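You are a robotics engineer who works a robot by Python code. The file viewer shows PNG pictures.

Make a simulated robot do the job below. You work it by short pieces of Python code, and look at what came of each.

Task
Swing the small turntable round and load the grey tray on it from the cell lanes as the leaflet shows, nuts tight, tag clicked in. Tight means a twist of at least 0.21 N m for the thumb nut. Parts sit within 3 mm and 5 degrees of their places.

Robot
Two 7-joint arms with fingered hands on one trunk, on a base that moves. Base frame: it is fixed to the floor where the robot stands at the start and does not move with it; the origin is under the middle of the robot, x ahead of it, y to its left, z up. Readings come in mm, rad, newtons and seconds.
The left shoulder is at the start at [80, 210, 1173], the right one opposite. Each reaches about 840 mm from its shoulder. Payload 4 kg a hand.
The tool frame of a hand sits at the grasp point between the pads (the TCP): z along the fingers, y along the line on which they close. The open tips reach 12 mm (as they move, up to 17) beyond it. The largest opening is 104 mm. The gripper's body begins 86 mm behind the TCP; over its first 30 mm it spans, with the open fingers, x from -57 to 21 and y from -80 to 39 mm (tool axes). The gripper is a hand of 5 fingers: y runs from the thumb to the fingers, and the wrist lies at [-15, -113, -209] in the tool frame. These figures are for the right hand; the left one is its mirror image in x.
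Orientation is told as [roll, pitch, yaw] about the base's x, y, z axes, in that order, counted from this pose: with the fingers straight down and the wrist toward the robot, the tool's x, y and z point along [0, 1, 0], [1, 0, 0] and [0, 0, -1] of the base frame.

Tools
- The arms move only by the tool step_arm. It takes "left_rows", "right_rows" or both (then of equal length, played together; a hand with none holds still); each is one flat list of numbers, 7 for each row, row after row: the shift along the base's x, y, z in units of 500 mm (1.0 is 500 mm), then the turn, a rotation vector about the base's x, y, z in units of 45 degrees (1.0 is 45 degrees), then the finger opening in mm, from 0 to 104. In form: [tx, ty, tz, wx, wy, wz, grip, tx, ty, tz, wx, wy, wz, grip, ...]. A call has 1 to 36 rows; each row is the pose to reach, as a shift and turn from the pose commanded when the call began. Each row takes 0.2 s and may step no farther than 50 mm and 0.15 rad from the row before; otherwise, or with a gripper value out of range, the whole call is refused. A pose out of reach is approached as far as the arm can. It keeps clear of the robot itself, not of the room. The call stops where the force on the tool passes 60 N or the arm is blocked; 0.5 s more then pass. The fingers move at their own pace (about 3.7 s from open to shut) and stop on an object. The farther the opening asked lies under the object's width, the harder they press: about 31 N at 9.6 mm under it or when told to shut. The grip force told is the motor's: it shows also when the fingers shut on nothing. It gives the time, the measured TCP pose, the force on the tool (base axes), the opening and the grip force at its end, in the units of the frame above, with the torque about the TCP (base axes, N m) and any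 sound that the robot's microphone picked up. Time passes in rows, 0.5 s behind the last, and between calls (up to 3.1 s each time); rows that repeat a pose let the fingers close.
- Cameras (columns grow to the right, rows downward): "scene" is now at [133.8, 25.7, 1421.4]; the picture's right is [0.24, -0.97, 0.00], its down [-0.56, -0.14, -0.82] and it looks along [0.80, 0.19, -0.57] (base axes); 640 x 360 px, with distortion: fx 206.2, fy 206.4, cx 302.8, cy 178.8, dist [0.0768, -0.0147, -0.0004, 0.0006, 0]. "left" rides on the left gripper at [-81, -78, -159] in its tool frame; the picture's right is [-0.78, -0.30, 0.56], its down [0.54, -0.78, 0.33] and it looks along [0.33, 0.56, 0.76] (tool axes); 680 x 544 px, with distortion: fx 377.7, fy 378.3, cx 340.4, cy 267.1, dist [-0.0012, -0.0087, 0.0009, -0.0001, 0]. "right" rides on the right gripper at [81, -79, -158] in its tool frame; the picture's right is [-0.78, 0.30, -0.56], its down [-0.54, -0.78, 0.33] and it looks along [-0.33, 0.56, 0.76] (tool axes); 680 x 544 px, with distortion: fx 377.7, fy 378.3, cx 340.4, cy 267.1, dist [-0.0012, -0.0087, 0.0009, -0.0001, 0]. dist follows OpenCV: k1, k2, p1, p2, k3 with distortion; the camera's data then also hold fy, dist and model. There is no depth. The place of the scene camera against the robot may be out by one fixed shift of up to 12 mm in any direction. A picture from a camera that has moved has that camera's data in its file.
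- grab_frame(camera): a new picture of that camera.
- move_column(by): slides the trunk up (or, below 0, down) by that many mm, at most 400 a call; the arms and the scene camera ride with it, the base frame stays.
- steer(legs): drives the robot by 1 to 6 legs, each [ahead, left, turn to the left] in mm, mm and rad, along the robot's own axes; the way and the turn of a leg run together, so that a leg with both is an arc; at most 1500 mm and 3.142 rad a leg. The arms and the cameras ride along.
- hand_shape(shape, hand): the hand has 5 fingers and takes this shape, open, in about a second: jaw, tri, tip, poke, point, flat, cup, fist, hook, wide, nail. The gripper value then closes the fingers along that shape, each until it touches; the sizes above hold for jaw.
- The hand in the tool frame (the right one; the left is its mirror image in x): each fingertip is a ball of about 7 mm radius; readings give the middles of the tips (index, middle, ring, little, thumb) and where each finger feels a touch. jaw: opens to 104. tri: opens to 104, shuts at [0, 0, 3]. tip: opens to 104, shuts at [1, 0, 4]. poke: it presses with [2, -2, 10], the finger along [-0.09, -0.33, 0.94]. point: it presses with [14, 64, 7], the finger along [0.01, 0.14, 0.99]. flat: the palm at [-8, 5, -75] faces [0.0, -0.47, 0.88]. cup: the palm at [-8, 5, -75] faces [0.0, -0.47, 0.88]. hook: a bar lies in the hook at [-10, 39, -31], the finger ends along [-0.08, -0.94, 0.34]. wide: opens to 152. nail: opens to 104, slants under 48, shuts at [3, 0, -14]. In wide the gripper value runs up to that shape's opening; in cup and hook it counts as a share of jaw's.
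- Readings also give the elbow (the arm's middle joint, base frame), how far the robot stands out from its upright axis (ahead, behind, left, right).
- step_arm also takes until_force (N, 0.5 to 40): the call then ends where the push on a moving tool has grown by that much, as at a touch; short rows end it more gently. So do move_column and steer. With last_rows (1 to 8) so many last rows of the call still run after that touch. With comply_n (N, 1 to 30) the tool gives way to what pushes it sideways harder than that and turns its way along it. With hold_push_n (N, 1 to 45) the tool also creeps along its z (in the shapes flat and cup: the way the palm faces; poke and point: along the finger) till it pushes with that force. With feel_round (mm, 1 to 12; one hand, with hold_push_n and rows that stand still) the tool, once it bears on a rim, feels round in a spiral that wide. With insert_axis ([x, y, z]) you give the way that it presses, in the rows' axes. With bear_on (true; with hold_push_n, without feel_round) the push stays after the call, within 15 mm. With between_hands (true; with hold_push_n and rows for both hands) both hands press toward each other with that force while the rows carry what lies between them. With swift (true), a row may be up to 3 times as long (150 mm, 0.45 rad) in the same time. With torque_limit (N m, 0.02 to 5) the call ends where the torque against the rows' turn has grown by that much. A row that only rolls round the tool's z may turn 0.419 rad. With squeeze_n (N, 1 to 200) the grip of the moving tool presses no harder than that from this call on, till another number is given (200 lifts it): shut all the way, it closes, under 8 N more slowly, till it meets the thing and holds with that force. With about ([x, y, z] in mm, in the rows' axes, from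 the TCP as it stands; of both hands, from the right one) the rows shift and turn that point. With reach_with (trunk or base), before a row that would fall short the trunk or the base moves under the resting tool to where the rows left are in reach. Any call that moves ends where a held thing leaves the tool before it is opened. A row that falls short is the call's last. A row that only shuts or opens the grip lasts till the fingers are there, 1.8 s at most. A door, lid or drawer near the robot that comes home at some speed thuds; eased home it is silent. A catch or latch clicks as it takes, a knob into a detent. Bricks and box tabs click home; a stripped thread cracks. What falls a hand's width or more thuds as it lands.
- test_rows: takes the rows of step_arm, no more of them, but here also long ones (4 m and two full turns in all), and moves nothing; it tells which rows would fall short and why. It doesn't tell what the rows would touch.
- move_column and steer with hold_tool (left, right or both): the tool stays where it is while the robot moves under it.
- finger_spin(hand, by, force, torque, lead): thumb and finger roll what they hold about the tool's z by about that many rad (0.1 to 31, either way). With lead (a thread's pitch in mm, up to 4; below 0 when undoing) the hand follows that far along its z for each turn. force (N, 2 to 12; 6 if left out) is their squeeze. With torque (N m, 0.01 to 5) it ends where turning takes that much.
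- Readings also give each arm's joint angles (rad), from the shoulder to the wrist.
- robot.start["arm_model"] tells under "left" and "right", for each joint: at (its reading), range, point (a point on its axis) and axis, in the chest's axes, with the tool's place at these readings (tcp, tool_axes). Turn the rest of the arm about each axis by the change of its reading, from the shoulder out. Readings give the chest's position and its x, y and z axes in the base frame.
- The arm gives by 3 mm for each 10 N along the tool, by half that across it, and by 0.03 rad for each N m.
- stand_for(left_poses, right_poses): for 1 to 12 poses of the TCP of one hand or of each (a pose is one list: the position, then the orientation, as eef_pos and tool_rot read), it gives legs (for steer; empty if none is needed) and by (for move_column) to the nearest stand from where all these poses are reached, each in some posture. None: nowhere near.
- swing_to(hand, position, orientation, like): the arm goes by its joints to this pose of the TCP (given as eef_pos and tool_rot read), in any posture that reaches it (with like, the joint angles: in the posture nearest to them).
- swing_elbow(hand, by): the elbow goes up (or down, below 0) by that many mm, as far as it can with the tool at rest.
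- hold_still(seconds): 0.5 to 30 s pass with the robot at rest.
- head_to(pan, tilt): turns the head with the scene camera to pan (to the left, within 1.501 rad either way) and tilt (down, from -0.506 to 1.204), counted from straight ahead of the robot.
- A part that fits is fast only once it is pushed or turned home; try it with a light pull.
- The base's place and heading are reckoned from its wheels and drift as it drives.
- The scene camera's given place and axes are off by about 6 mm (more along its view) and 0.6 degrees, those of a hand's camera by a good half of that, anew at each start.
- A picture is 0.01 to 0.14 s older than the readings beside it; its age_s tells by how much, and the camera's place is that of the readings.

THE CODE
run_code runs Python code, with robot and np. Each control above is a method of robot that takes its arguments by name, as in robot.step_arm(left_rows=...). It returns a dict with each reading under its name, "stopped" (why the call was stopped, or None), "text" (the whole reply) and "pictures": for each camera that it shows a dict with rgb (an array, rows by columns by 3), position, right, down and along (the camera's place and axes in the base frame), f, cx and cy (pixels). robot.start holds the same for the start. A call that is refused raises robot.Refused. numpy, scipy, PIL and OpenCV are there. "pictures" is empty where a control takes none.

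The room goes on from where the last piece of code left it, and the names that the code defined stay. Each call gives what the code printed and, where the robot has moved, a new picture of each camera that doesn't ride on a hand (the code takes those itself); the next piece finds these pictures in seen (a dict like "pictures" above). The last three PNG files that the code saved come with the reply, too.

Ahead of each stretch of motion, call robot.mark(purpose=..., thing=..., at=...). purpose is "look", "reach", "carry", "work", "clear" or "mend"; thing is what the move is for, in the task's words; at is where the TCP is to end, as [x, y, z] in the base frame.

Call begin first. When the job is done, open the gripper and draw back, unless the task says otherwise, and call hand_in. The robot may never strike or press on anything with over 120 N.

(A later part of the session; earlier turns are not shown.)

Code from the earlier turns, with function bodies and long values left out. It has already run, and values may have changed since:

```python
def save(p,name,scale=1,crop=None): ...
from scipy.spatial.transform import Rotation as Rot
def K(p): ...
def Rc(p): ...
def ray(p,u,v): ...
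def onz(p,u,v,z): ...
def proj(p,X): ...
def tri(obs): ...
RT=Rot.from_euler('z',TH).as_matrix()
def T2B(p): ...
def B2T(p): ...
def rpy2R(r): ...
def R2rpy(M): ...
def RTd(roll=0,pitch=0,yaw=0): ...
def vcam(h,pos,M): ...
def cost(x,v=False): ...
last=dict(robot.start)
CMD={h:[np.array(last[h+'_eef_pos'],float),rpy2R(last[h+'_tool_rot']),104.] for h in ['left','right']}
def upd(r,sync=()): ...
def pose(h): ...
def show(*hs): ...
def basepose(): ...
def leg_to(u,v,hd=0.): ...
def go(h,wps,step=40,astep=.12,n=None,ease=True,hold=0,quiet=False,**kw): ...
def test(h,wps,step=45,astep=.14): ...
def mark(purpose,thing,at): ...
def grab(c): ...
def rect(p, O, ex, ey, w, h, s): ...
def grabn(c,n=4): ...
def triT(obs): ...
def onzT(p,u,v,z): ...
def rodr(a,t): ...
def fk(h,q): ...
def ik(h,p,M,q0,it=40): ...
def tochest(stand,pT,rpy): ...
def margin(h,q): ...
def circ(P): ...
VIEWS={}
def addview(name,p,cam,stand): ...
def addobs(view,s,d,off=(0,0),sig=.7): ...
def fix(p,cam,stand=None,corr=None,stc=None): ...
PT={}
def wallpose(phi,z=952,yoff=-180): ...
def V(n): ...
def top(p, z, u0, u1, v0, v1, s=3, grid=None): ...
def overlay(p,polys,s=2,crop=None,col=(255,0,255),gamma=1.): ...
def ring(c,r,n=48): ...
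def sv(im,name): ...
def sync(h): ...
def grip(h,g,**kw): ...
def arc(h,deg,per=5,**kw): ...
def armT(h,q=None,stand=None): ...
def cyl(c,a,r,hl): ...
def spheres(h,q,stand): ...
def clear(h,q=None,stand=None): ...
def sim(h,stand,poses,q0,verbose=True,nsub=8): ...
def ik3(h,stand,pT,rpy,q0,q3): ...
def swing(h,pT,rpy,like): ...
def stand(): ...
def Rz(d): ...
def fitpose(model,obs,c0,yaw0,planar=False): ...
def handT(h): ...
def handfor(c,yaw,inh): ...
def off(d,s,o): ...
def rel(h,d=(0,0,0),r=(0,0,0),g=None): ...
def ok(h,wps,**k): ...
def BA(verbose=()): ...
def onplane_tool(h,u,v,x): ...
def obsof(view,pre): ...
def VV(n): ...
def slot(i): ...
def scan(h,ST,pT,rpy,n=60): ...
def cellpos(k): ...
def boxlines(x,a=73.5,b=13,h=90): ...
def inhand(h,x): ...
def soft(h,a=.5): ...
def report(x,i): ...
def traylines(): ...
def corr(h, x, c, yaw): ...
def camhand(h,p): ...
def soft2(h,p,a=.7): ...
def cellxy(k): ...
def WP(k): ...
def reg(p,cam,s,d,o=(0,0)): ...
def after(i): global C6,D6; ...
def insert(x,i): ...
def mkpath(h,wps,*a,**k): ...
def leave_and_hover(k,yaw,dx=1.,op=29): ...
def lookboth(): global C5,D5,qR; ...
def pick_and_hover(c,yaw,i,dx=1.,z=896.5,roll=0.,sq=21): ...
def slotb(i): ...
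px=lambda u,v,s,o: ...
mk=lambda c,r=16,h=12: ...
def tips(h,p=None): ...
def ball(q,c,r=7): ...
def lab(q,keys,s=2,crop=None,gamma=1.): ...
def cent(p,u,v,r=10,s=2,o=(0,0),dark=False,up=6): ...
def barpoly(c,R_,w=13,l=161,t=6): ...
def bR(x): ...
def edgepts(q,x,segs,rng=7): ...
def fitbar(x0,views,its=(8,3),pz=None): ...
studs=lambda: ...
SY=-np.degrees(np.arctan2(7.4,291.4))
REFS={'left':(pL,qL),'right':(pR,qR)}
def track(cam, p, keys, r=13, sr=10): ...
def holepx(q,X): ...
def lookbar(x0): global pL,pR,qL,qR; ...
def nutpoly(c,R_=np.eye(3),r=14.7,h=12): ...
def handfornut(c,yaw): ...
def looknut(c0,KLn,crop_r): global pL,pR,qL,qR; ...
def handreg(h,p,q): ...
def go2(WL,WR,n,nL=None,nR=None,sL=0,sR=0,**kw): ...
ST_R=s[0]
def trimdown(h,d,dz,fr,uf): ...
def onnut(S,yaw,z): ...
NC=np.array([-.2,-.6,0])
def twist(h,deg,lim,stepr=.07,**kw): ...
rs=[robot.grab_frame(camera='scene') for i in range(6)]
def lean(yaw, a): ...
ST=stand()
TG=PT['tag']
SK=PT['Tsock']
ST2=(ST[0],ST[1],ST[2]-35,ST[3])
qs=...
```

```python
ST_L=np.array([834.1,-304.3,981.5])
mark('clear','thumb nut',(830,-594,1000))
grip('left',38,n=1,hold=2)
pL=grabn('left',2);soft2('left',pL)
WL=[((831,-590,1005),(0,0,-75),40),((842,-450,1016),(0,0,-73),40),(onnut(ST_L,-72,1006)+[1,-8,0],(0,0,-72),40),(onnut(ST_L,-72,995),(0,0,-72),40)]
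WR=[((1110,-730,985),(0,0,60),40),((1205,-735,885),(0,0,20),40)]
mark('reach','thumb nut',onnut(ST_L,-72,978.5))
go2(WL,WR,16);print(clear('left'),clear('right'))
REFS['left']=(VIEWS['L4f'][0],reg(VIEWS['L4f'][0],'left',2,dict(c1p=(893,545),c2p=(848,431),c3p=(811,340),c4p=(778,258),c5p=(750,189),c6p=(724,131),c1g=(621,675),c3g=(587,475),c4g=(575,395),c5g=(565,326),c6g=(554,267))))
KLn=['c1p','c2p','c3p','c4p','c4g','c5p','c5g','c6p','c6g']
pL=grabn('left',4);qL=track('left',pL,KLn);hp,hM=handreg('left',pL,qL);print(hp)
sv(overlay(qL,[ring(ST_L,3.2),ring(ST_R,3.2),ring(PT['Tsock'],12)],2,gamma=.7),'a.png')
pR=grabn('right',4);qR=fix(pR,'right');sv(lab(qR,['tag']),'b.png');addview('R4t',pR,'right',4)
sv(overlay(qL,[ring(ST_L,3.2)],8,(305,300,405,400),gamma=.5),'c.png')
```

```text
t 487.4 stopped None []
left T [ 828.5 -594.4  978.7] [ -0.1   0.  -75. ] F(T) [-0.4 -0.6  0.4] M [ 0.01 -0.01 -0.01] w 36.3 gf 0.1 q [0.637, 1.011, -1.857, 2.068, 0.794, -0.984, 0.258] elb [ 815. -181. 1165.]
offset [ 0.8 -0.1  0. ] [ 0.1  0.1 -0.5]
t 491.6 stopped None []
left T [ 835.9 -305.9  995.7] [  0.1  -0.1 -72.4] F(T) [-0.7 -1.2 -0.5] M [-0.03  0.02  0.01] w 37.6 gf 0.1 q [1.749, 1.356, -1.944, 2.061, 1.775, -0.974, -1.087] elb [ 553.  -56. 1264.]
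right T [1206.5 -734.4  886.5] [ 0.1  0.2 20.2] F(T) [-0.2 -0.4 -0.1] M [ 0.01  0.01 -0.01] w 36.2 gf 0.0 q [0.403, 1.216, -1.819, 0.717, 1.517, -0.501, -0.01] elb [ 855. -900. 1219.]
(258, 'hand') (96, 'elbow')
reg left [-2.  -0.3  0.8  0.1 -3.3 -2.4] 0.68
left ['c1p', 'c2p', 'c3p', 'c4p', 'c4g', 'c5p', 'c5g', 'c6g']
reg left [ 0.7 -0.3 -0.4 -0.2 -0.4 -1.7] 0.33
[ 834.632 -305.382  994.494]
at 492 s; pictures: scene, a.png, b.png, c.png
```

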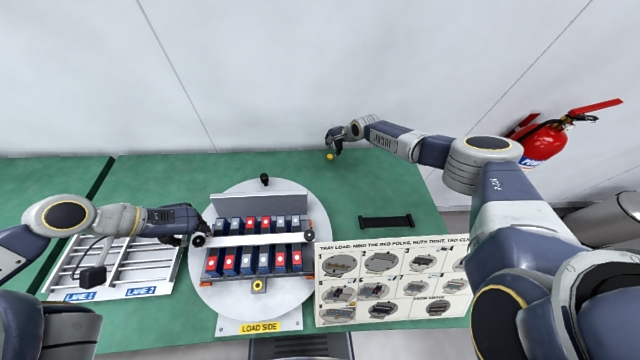

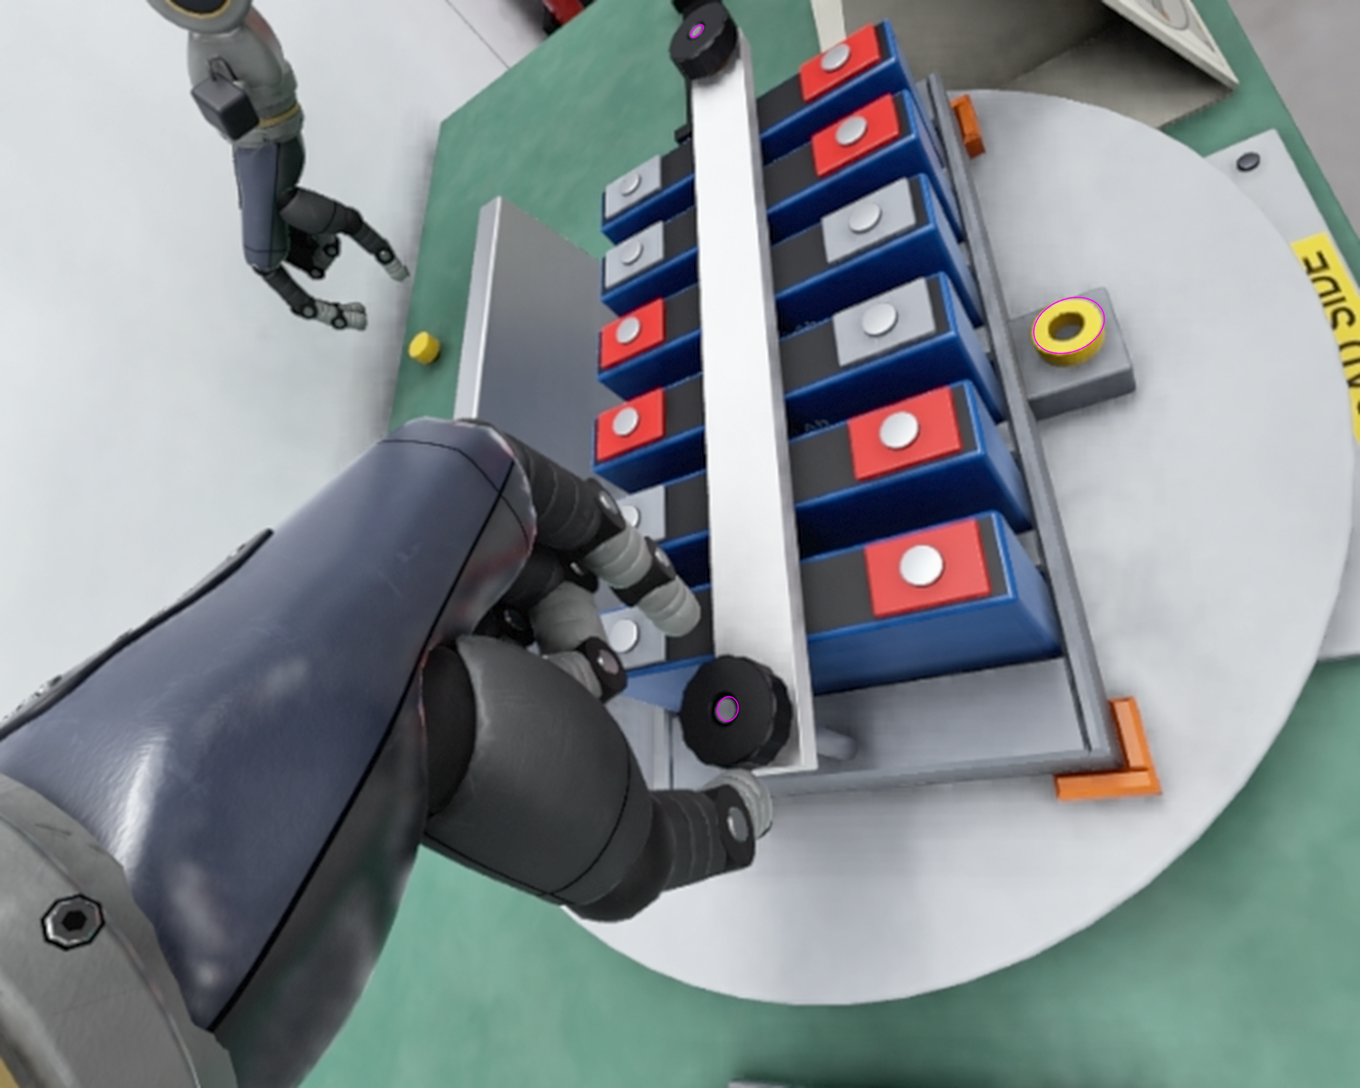

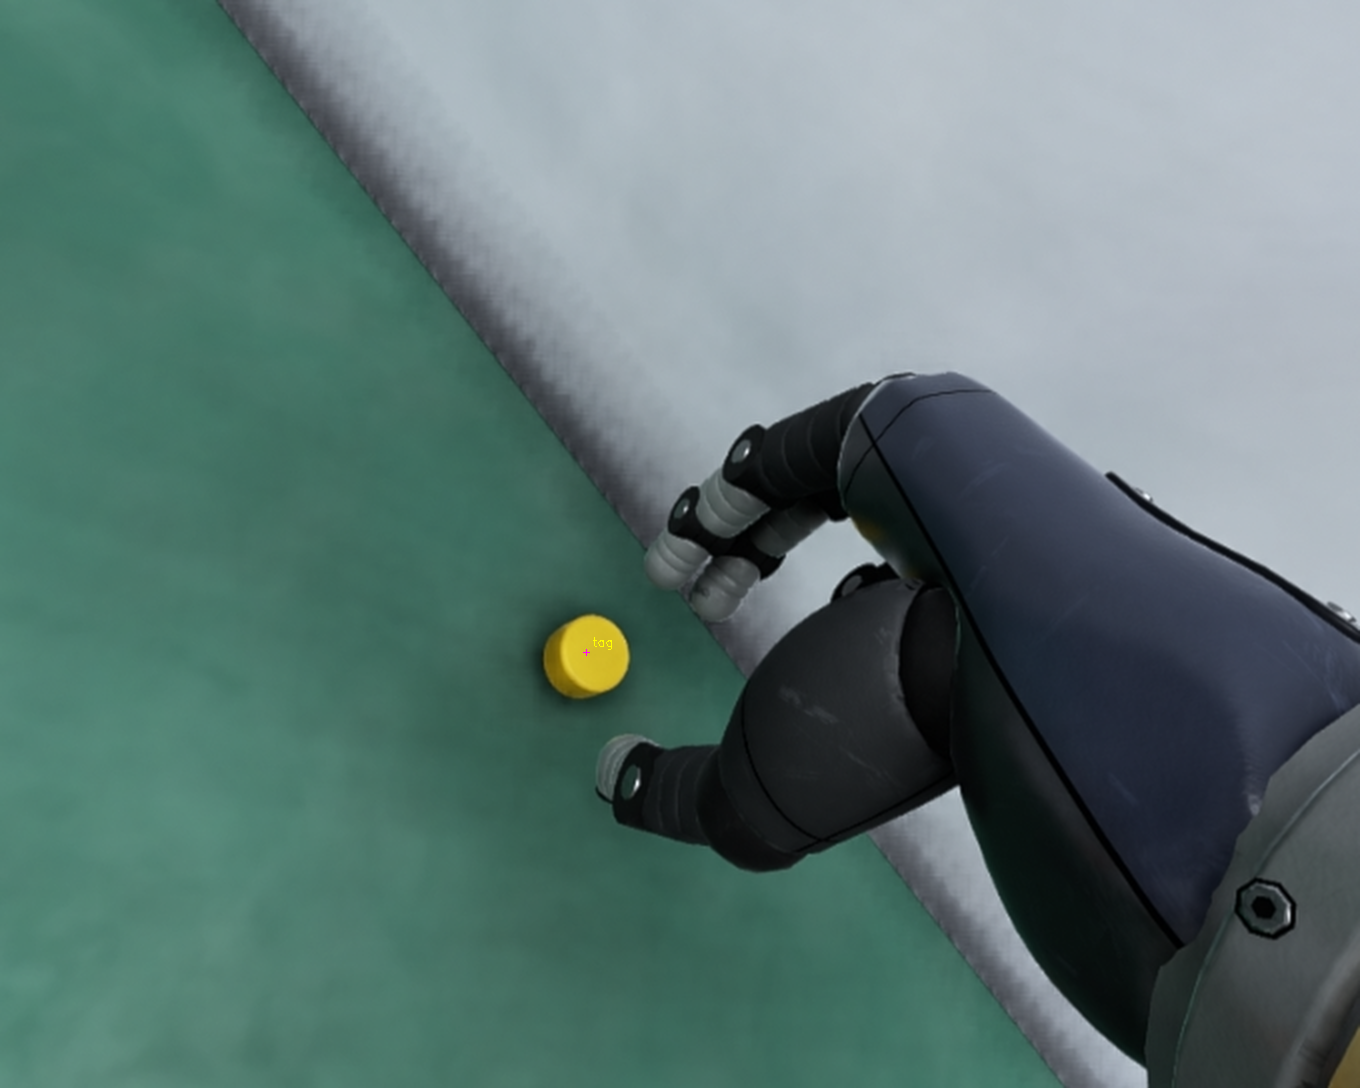

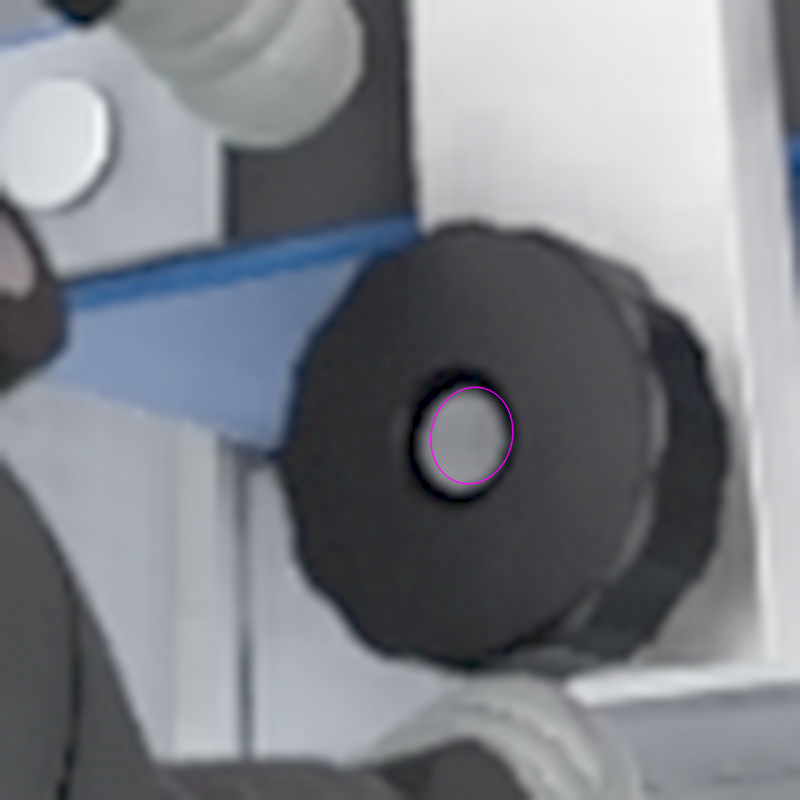

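```python
addview('L4t',pL,'left',4);qLt=qL;pLt=pL
s=onzT(qL,*px(463,439,8,(305,300)),981.7);print(s)
d=np.r_[(s-hp-hM@NC)[:2],978.8-hp[2]];print(d)
mark('work','thumb nut',onnut(ST_L,-72,978.5))
go('left',[rel('left',d)],n=4,until_force=4)
grip('left',0,squeeze_n=22,n=1,hold=2);print(last['left_fingertips'],last.get('left_mean force'))
n=24;print(robot.test_rows(left_rows=[float(x) for x in np.ravel([[0,0,0,0,0,-135*(i+1)/n/45,0] for i in range(n)])])['text'])
print([l for l in last['text'].split('\n') if 'allow' in l])
```

```text
[ 834.6 -304.1  981.7]
[  0.34    0.771 -15.694]
t 492.9 stopped None []
left T [ 834.  -306.4  979.9] [  0.1  -0.1 -72.4] F(T) [ 0.5 -0.9 -0.7] M [0.03 0.02 0.01] w 37.6 gf 0.1 q [1.744, 1.333, -1.99, 2.033, 1.752, -0.942, -1.112] elb [ 552.  -58. 1258.]
t 494.6 stopped None []
left T [ 834.  -306.4  979.6] [  0.1  -0.1 -72.6] F(T) [-0.9  0.1  0.9] M [-0.02  0.02 -0.02] w 20.0 gf 21.8 q [1.744, 1.333, -1.991, 2.033, 1.751, -0.942, -1.112] elb [ 552.  -58. 1258.]
   left_touch [[0.9, 13.0, 4.1], None, None, None, [-1.1, -15.1, 2.9]]
[[-0.3, 16.8, 4.1], [8.3, -2.9, -55.3], [23.5, -6.9, -62.8], [36.3, -6.9, -68.1], [-0.1, -19.9, 3.3]] [0.28, -0.33, 0.18]
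every row is in reach
left fingertips at the last pose, as now bent (base frame): [[871.0, -45.0, 976.0], [890.0, -56.0, 1036.0], [890.0, -72.0, 1043.0], [888.0, -84.0, 1048.0], [907.0, -51.0, 977.0]]
["left joints allow a turn about the tool's z of: [3.491, -0.524]"]
at 495 s; pictures: scene
```

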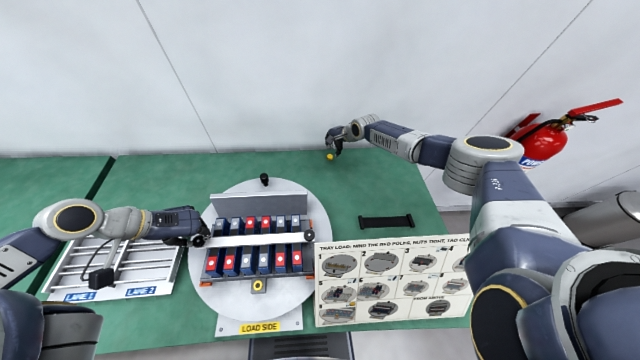

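```python
NC=np.array([-.2,-1.0,0])
twist('left',-140,.27,stepr=.085)
pL=grabn('left',3);qL=fix(pL,'left');sv(overlay(qL,[],2,gamma=.7),'a.png')
```

```text
t 500.7 stopped None []
left T [ 834.7 -304.2  979.8] [  0.1  -0.5 148.1] F(T) [0.2 0.9 0.6] M [ 0.06 -0.02  0.09] w 19.6 gf 22.4 q [0.831, 1.44, -1.974, 1.827, 1.651, -1.789, -2.63] elb [ 807. -117. 1285.]
   left_touch [[0.9, 13.8, 3.8], None, None, None, [0.1, -15.2, 2.5]]
[[-0.3, 16.8, 4.1], [7.9, -2.7, -58.3], [25.0, -4.4, -65.4], [37.3, -4.6, -71.5], [-0.2, -19.0, 2.1]] , tilt: [-0.051, 0.977]
at 501 s; pictures: scene, a.png
```

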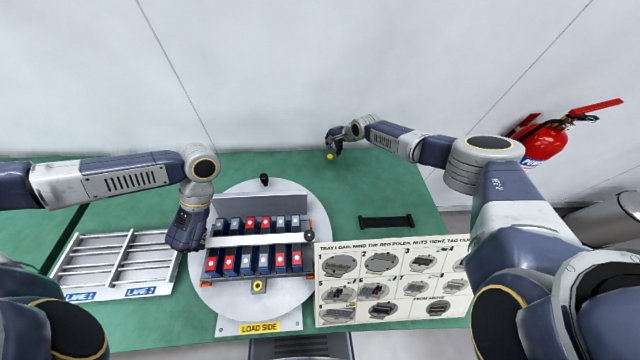

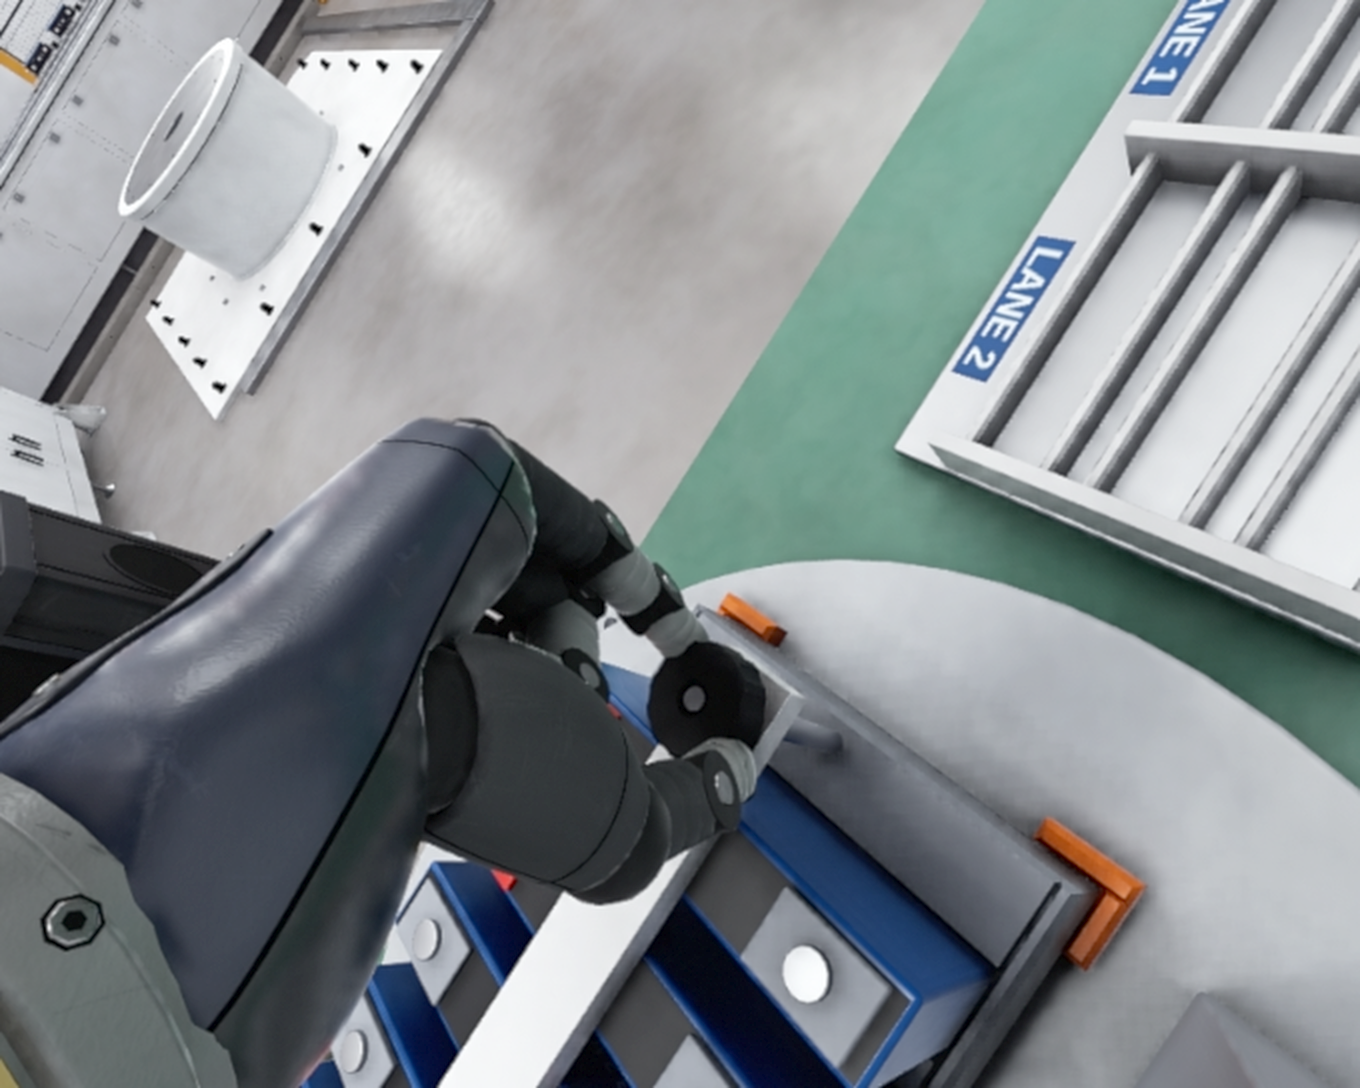

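```python
print([l for l in last['text'].split('\n') if 'allow' in l])
n=10;t=robot.test_rows(left_rows=[float(x) for x in np.ravel([[0,0,0,0,0,-42*(i+1)/n/45,0] for i in range(n)])])['text'];print(t)
sim('left',stand(),[((834.7,-304.2,979),(0,0,-254))],last['left_joint angles'])
if t.startswith('every'): twist('left',-42,.2,stepr=.075)
```

```text
["left joints allow a turn about the tool's z of: [1.047, -2.967]"]
every row is in reach
left fingertips at the last pose, as now bent (base frame): [[877.0, -33.0, 976.0], [881.0, -54.0, 1038.0], [867.0, -64.0, 1045.0], [858.0, -71.0, 1051.0], [896.0, -63.0, 977.0]]
[ 835. -304.  979.] [   0    0 -254] err 0.000 m 0.01 [ 0.71  1.51 -2.11  2.04  1.35 -1.76 -3.  ] elb [ 837. -144. 1312.] wr [ 851. -417. 1188.] (182, 'wrist')
t 503.5 stopped None []
left T [ 834.7 -303.8  979.7] [  0.3  -0.1 105.7] F(T) [ 0.7 -1.4 -0.1] M [ 0.02 -0.01  0.08] w 19.6 gf 21.9 q [0.679, 1.557, -2.143, 2.049, 1.381, -1.712, -2.985] elb [ 844. -148. 1328.]
   left_touch [[-0.3, 13.8, 4.2], None, None, None, [-0.8, -15.4, 2.8]]
[[-0.3, 16.8, 4.1], [7.9, -2.7, -58.3], [25.0, -4.4, -65.4], [37.3, -4.6, -71.5], [-0.5, -20.4, 3.4]] , tilt: [-0.051, 0.977]
at 504 s; pictures: scene
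```

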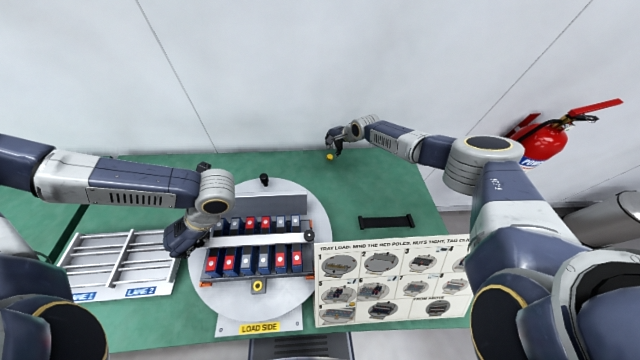

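```python
def back(h,deg,g=40,lift=1.5):
    n=int(np.ceil(abs(np.radians(deg))/.14))
    rows=[[0,0,0,0,0,0,g]]*2+[[0,0,lift*np.sin(np.pi*(i+1)/n)**.5/500 if i<n-1 else 0,0,0,deg*(i+1)/n/45,g] for i in range(n)]
    rows=[float(x) for x in np.ravel(rows)];t=robot.test_rows(**{h+'_rows':rows})['text']
    if not t.startswith('every'):raise RuntimeError(t)
    r=robot.step_arm(**{h+'_rows':rows},about=[float(x) for x in CMD[h][1]@NC]);upd(r,sync=[h]);CMD[h][2]=g;show(h)
back('left',165)
pL=grabn('left',4);qL=track('left',pL,KLn);hp,hM=handreg('left',pL,qL);print(hp,hM.T@(ST_L-hp))
sv(overlay(qL,[ring(ST_L,3.2),ring(ST_R,3.2),ring(PT['Tsock'],12)]+barpoly(np.array([830.4,-450,965.3]),Rz(SY),l=160,t=10)[:2],3,(250,0,680,480),gamma=.7),'a.png')
sv(overlay(qL,[ring(ST_L,3.2)],8,(305,300,405,400),gamma=.5),'c.png')
```

```text
t 509.5 stopped None []
left T [ 835.1 -305.2  979.7] [  0.1  -0.3 -89.2] F(T) [-0.5  0.1 -0.5] M [-0.01  0.    0.03] w 42.3 gf 0.1 q [1.593, 1.412, -1.991, 1.937, 1.937, -1.028, -1.4] elb [ 597.  -48. 1281.]
left ['c1p', 'c2p', 'c3p', 'c4p', 'c4g', 'c5p', 'c5g', 'c6p', 'c6g']
reg left [-0.  -1.  -0.   0.4 -0.8 -1.3] 0.32
[ 834.651 -305.068  979.219] [-0.535 -0.763 -2.286]
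at 510 s; pictures: scene, a.png, c.png
```

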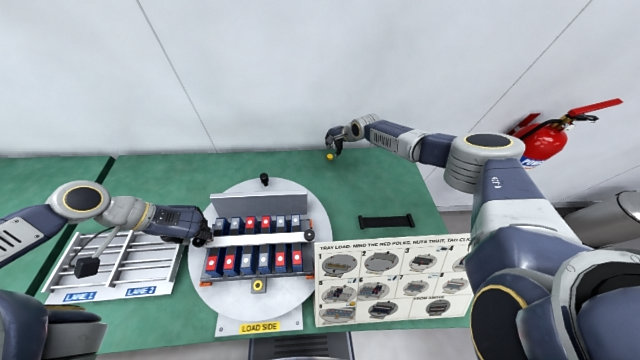

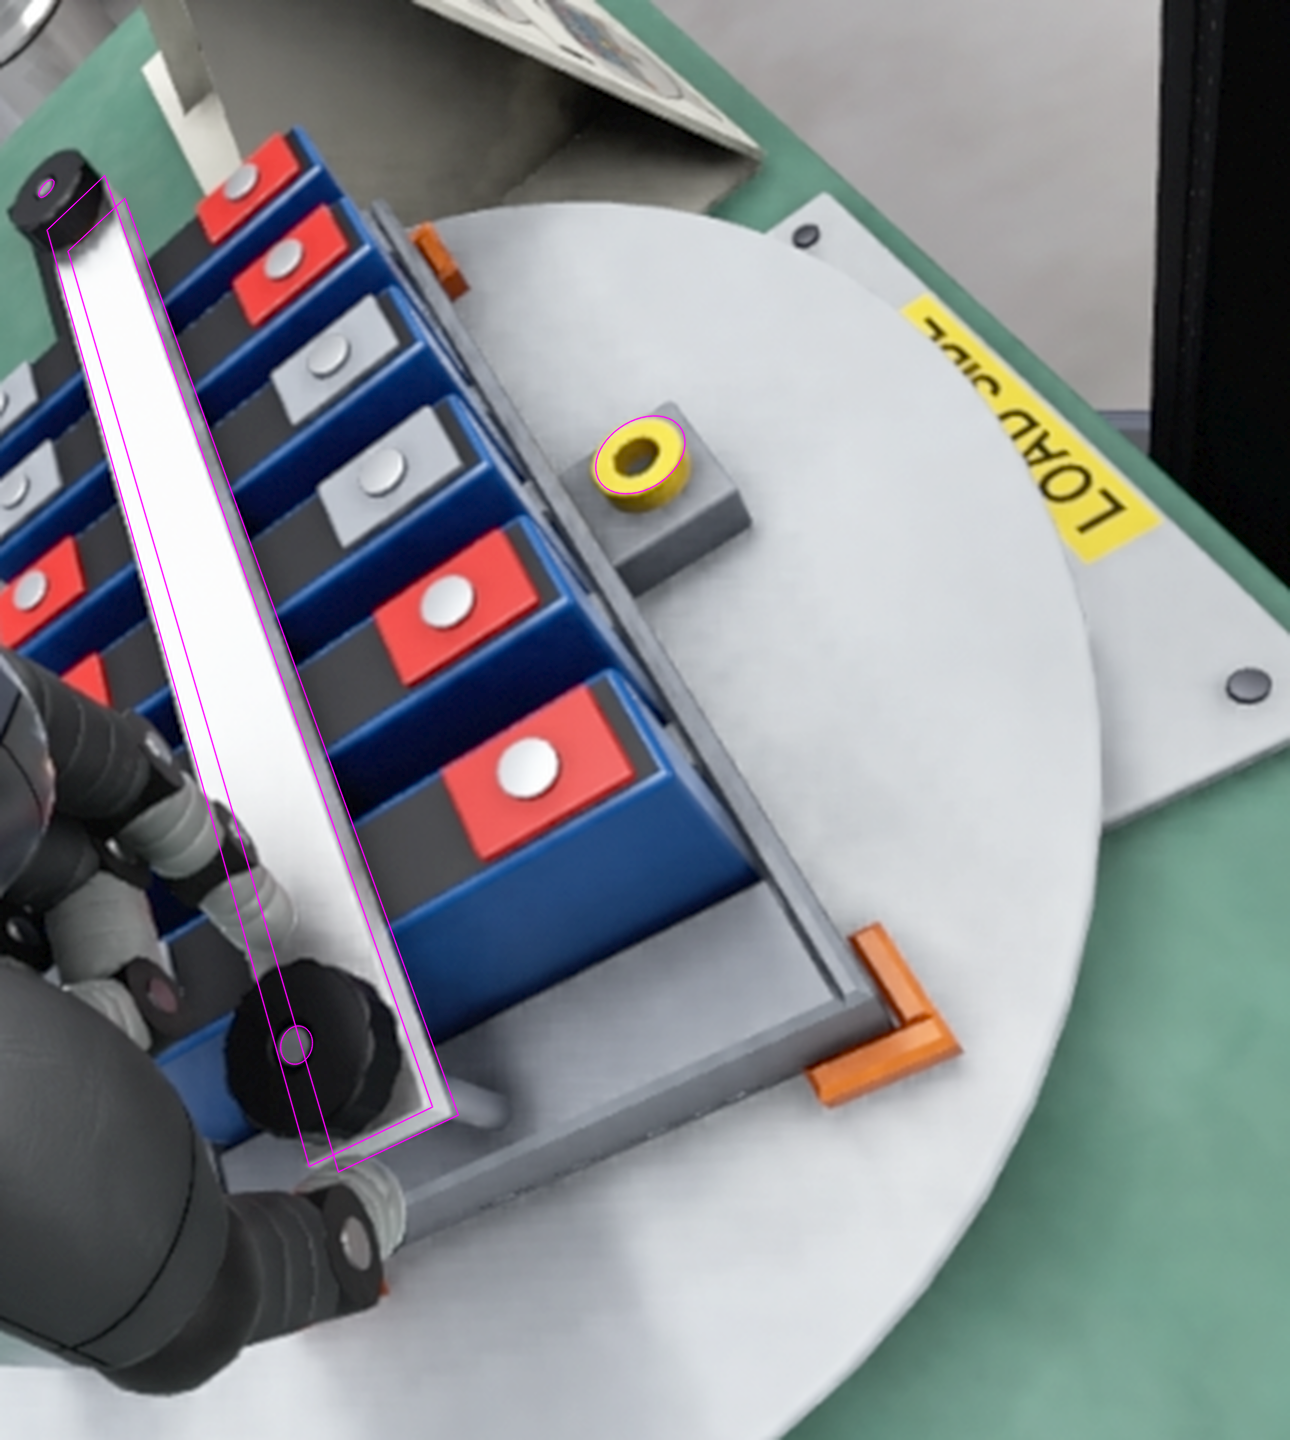

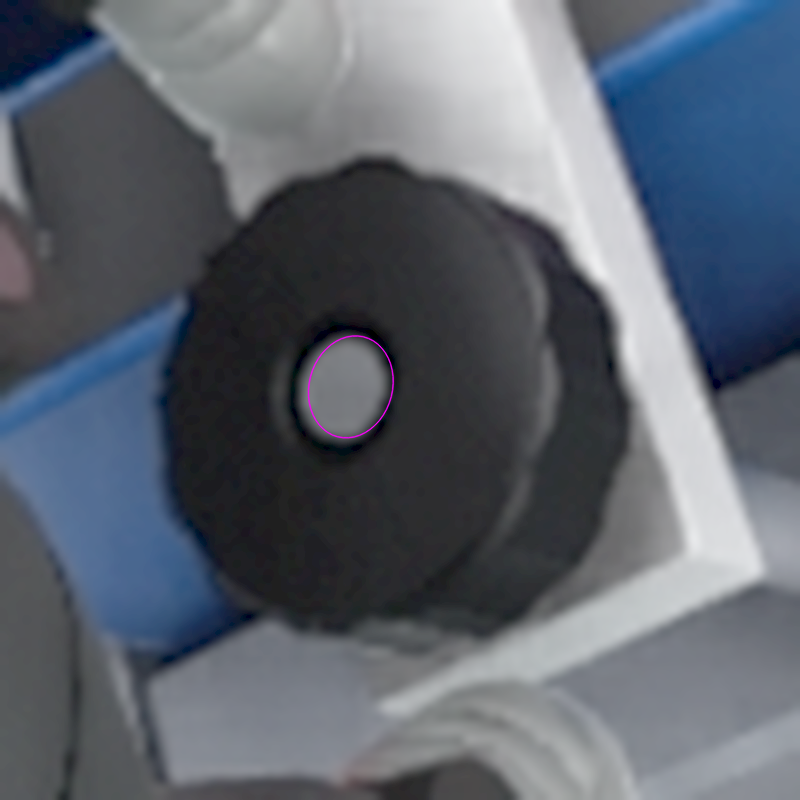

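```python
pN1=pL
go('left',[rel('left',(.3,0,-.6),g=0)],n=1,hold=3,squeeze_n=22);print(last['left_fingertips'],last.get('left_mean force'))
twist('left',-158,.27,stepr=.085)
pL=grabn('left',3);qL=fix(pL,'left');sv(overlay(qL,[],8,(305,300,405,400),gamma=.5),'c.png')
```

```text
t 511.6 stopped None []
left T [ 833.3 -304.3  979.3] [  0.1  -0.3 -89.4] F(T) [-2.3 -0.9  0.2] M [ 0.02  0.02 -0.03] w 22.2 gf 22.3 q [1.593, 1.41, -1.993, 1.937, 1.936, -1.028, -1.403] elb [ 596.  -47. 1279.]
   left_touch [[0.2, 13.5, 2.9], None, None, None, [0.1, -13.7, 1.8]]
[[-0.1, 17.1, 2.7], [7.9, -4.0, -56.5], [24.6, -7.7, -63.0], [36.5, -7.3, -68.0], [2.1, -19.1, 1.9]] [-0.13, -0.22, 0.14]
t 516.6 stopped stopped in row 20 (left hand): the torque grew by the amount asked; the commanded pose is now the measured one []
left T [ 833.4 -304.5  979.3] [  0.4  -0.3 179.6] F(T) [ 0.6 -1.4 -0.1] M [-0.02 -0.04  0.17] w 21.3 gf 22.0 q [0.962, 1.456, -1.965, 1.738, 1.859, -1.653, -2.361] elb [ 776.  -93. 1290.]
   left_touch [[-1.1, 14.4, 3.9], None, None, None, [-1.4, -14.8, 3.6]]
[[-0.2, 18.0, 4.1], [9.4, -2.0, -58.8], [25.4, -3.9, -65.7], [36.9, -6.1, -69.6], [-2.1, -18.8, 3.0]] , tilt: [-0.051, 0.977]
stopped in row 20 (left hand): the torque grew by the amount asked; the commanded pose is now the measured one
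at 517 s; pictures: scene, c.png
```

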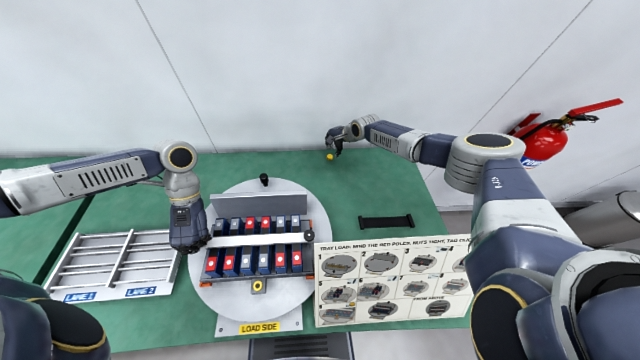

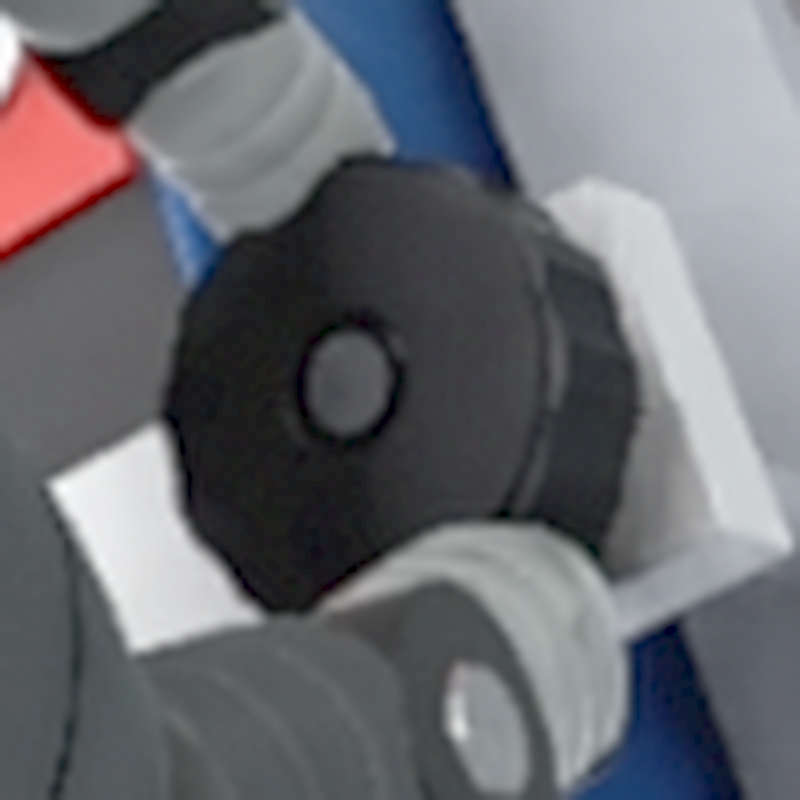

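```python
twist('left',-35,.16,stepr=.04)
pL=grabn('left',3);qL=fix(pL,'left');sv(overlay(qL,[],8,(305,300,405,400),gamma=.5),'c.png')
```

```text
t 517.9 stopped stopped in row 4 (left hand): the torque grew by the amount asked; the commanded pose is now the measured one []
left T [ 833.8 -306.6  979.4] [  0.7  -0.2 174.7] F(T) [ 1.8 -2.   0.9] M [-0.05 -0.02  0.39] w 21.3 gf 22.3 q [0.937, 1.454, -1.965, 1.747, 1.833, -1.676, -2.407] elb [ 780.  -95. 1293.]
   left_touch [[-0.9, 13.5, 4.0], None, None, None, [-2.2, -14.8, 2.6]]
[[-0.2, 18.0, 4.1], [9.4, -2.0, -58.8], [25.4, -3.9, -65.7], [36.9, -6.1, -69.6], [-3.5, -18.9, 2.3]] , tilt: [-0.051, 0.977]
stopped in row 4 (left hand): the torque grew by the amount asked; the commanded pose is now the measured one
at 518 s; pictures: scene, c.png
```

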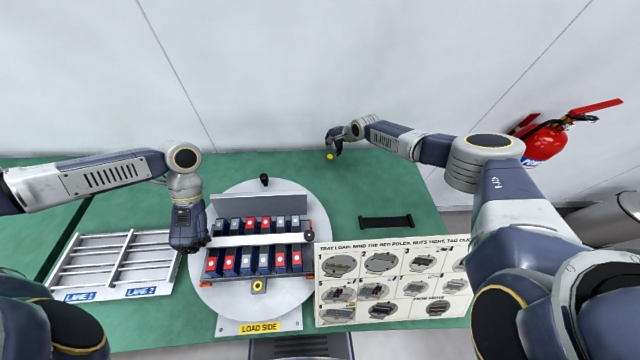

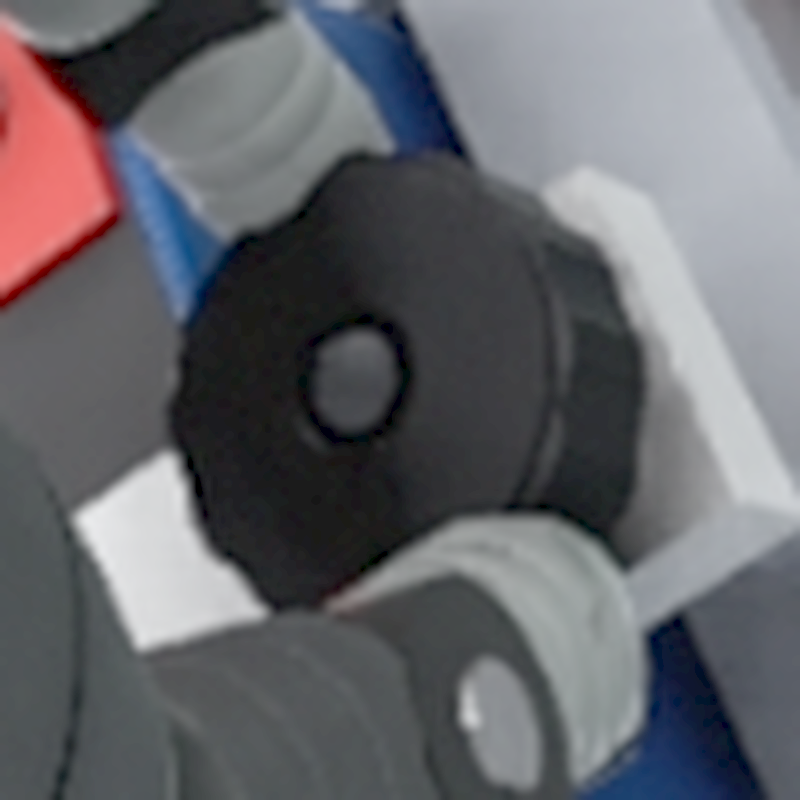

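```python
mark('clear','thumb nut',(834,-306,1005))
grip('left',38,n=1,hold=2)
pL=grabn('left',2);soft2('left',pL)
NC=np.array([-.2,-.8,0])
WL=[((834,-308,1005),(0,0,178),40),((845,-450,1015),(0,0,-110),40),(onnut(ST_R,-60,1006)+[2,10,0],(0,0,-61),40),(onnut(ST_R,-60,995),(0,0,-60),40)]
sim('left',stand(),WL,last['left_joint angles']);ok('left',WL)
mark('reach','thumb nut',onnut(ST_R,-60,978.5))
go('left',WL,n=20);print(clear('left'))
pL=grabn('left',4);qL=fix(pL,'left');hp,hM=camhand('left',pL);print(hp)
sv(lab(qL,['c6p','c5p','c5g','TtrBL','TstL'],gamma=.7),'a.png');sv(overlay(qL,[ring(ST_R,3.2)],8,(305,300,405,400),gamma=.5),'c.png')
```

```text
t 519.5 stopped None []
left T [ 833.7 -306.1  979. ] [  0.6  -0.4 173.9] F(T) [-0.1 -0.1  0.2] M [ 0.02  0.03 -0.01] w 38.4 gf 0.1 q [0.934, 1.454, -1.969, 1.747, 1.829, -1.677, -2.414] elb [ 784.  -99. 1291.]
offset [-0.2  1.2 -0.5] [ 0.1  0.1 -0.8]
[ 834 -308 1005] [  0   0 178] err 0.000 m 0.31 [ 0.95  1.5  -1.92  1.77  1.9  -1.7  -2.35] elb [ 780.  -95. 1306.] wr [ 947. -327. 1214.] (235, 'hand')
[ 845 -450 1015] [   0    0 -110] err 0.000 m 0.60 [ 1.01  1.42 -1.87  1.97  1.9  -1.01 -1.12] elb [ 762.  -86. 1282.] wr [ 898. -348. 1224.] (124, 'hand')
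[ 829. -586. 1006.] [  0   0 -61] err 0.001 m 0.39 [ 0.57  1.18 -1.89  2.18  0.64 -1.04  0.76] elb [ 844. -184. 1213.] wr [ 788. -480. 1215.] (37, 'hand')
[ 827. -596.  995.] [  0   0 -60] err 0.000 m 0.42 [ 0.53  1.13 -1.91  2.15  0.58 -1.06  0.8 ] elb [ 846. -196. 1200.] wr [ 784. -490. 1204.] (33, 'hand')
t 523.9 stopped None []
left T [ 828.  -595.5  994.7] [ -0.1   0.4 -60.1] F(T) [ 0.4  0.5 -0.6] M [ 0.01 -0.01 -0.01] w 39.6 gf 0.1 q [0.518, 1.14, -1.897, 2.15, 0.592, -1.077, 0.801] elb [ 848. -200. 1201.]
(31, 'hand')
[ 827.721 -597.1    993.975]
at 524 s; pictures: scene, a.png, c.png
```

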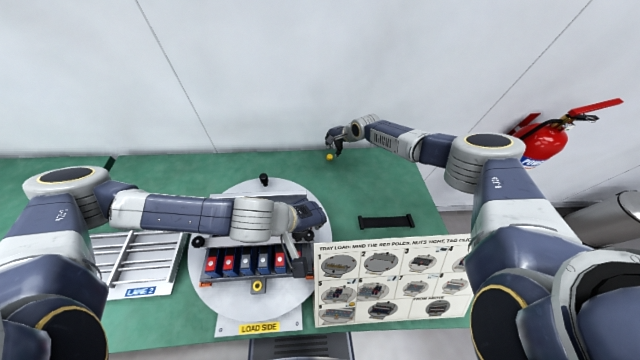

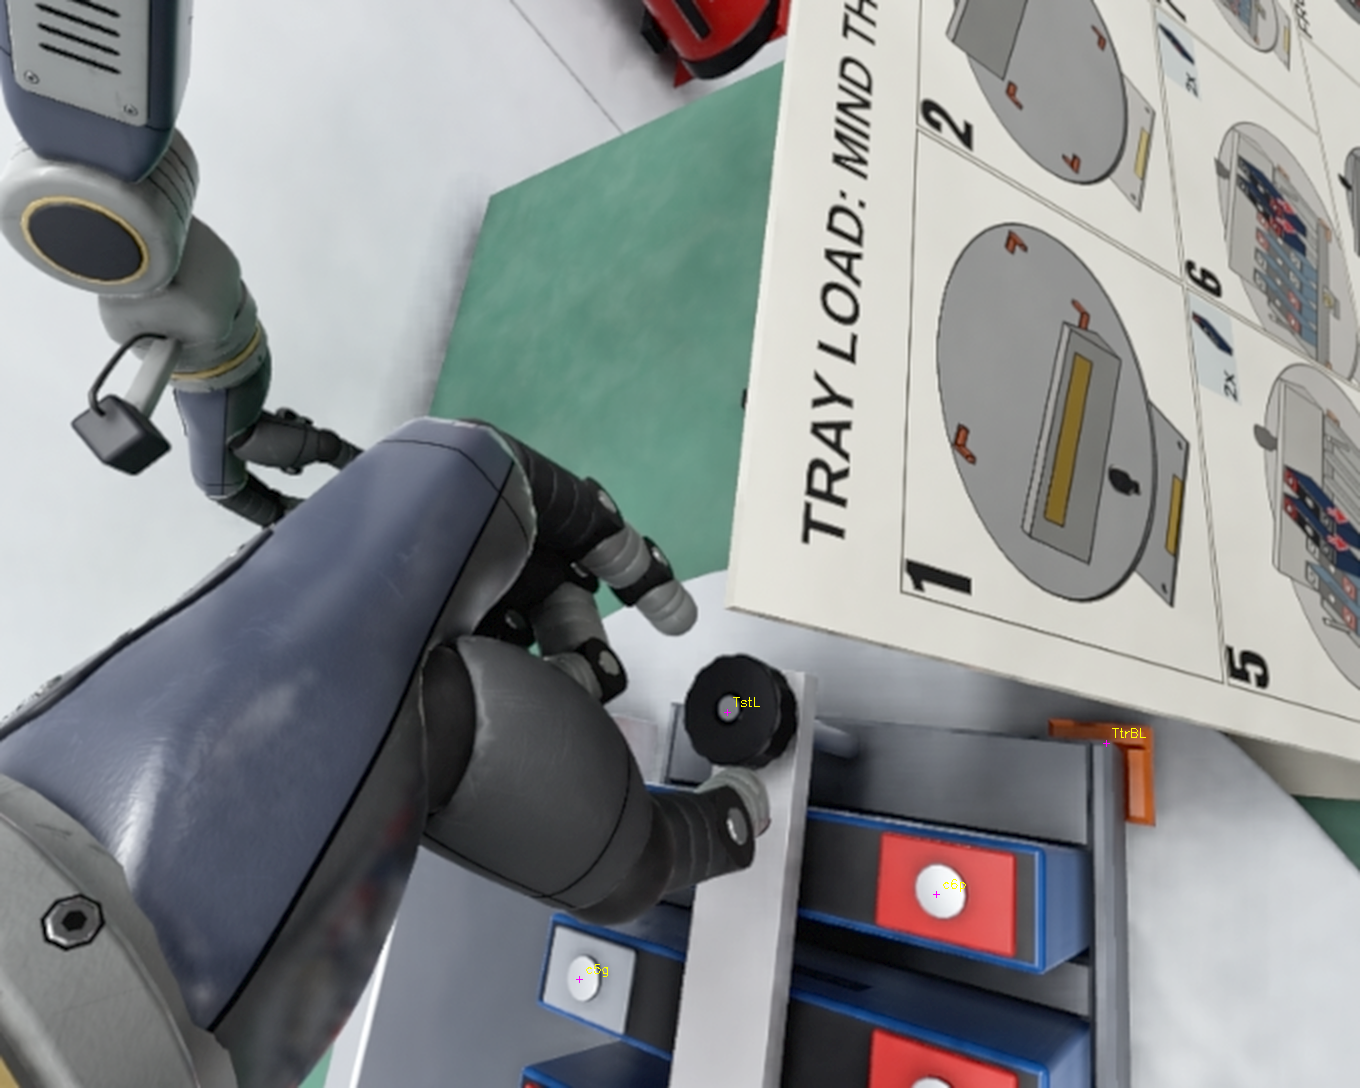

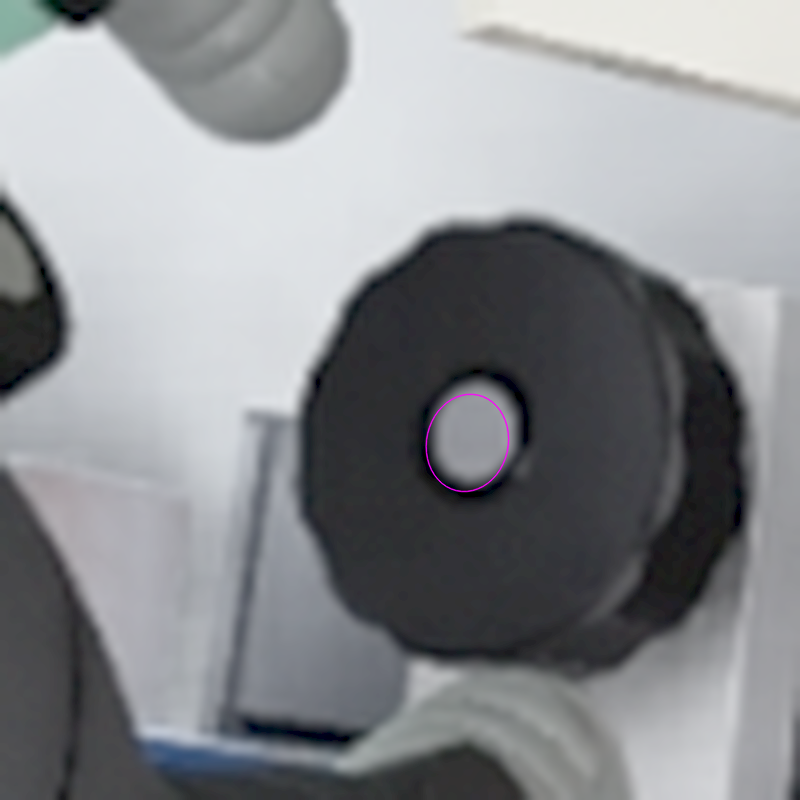

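```python
s=onzT(qL,*px(475,432,8,(305,300)),hp[2]-13.0)
d=np.r_[(s-hp-hM@NC)[:2],-15.8];print(d)
mark('work','thumb nut',onnut(ST_R,-60,978.5))
go('left',[rel('left',d)],n=4,until_force=4)
grip('left',0,squeeze_n=22,n=1,hold=2);print(last['left_fingertips'],last.get('left_mean force'))
pa=grabn('left',3)
twist('left',-30,.28,stepr=.035)
pb=grabn('left',3)
sv(np.hstack([overlay(fix(p,'left'),[],8,(305,300,405,400),gamma=.5) for p in(pa,pb)]),'c.png')
```

```text
[ -0.45    0.205 -15.8  ]
t 525.1 stopped None []
left T [ 827.3 -595.5  979.8] [ -0.1   0.2 -60.1] F(T) [-0.3  0.3 -0.1] M [ 0.03 -0.02 -0.01] w 39.6 gf 0.1 q [0.536, 1.107, -1.946, 2.128, 0.539, -1.045, 0.799] elb [ 843. -194. 1190.]
t 527.2 stopped None []
left T [ 828.5 -596.7  981.2] [ -0.1   0.2 -60.2] F(T) [ 0.8 -1.9  0.2] M [ 0.    0.   -0.02] w 20.2 gf 22.5 q [0.536, 1.107, -1.946, 2.128, 0.538, -1.044, 0.799] elb [ 843. -194. 1190.]
   left_touch [[0.3, 14.2, 4.0], None, None, None, [0.0, -13.9, 1.4]]
[[-0.4, 16.8, 4.4], [7.8, -3.6, -56.4], [24.3, -5.5, -63.8], [35.8, -6.7, -69.3], [-0.7, -19.3, 3.1]] [1.02, -0.77, 0.14]
t 530.1 stopped stopped in row 9 (left hand): the torque grew by the amount asked; the commanded pose is now the measured one []
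left T [ 828.1 -595.1  980.6] [ -0.2   0.2 -75.7] F(T) [0.3 0.6 0.8] M [ 0.   -0.02  0.26] w 20.2 gf 22.1 q [0.531, 1.269, -1.974, 2.063, 0.815, -0.787, 0.489] elb [ 856. -188. 1236.]
   left_touch [[-1.2, 14.1, 3.9], None, None, None, [-4.1, -14.0, 2.2]]
[[-0.4, 16.8, 4.4], [7.8, -2.4, -57.7], [25.2, -3.8, -66.1], [37.2, -6.3, -69.7], [-5.6, -19.2, 2.9]] , tilt: [-0.051, 0.977]
stopped in row 9 (left hand): the torque grew by the amount asked; the commanded pose is now the measured one
at 530 s; pictures: scene, c.png
```

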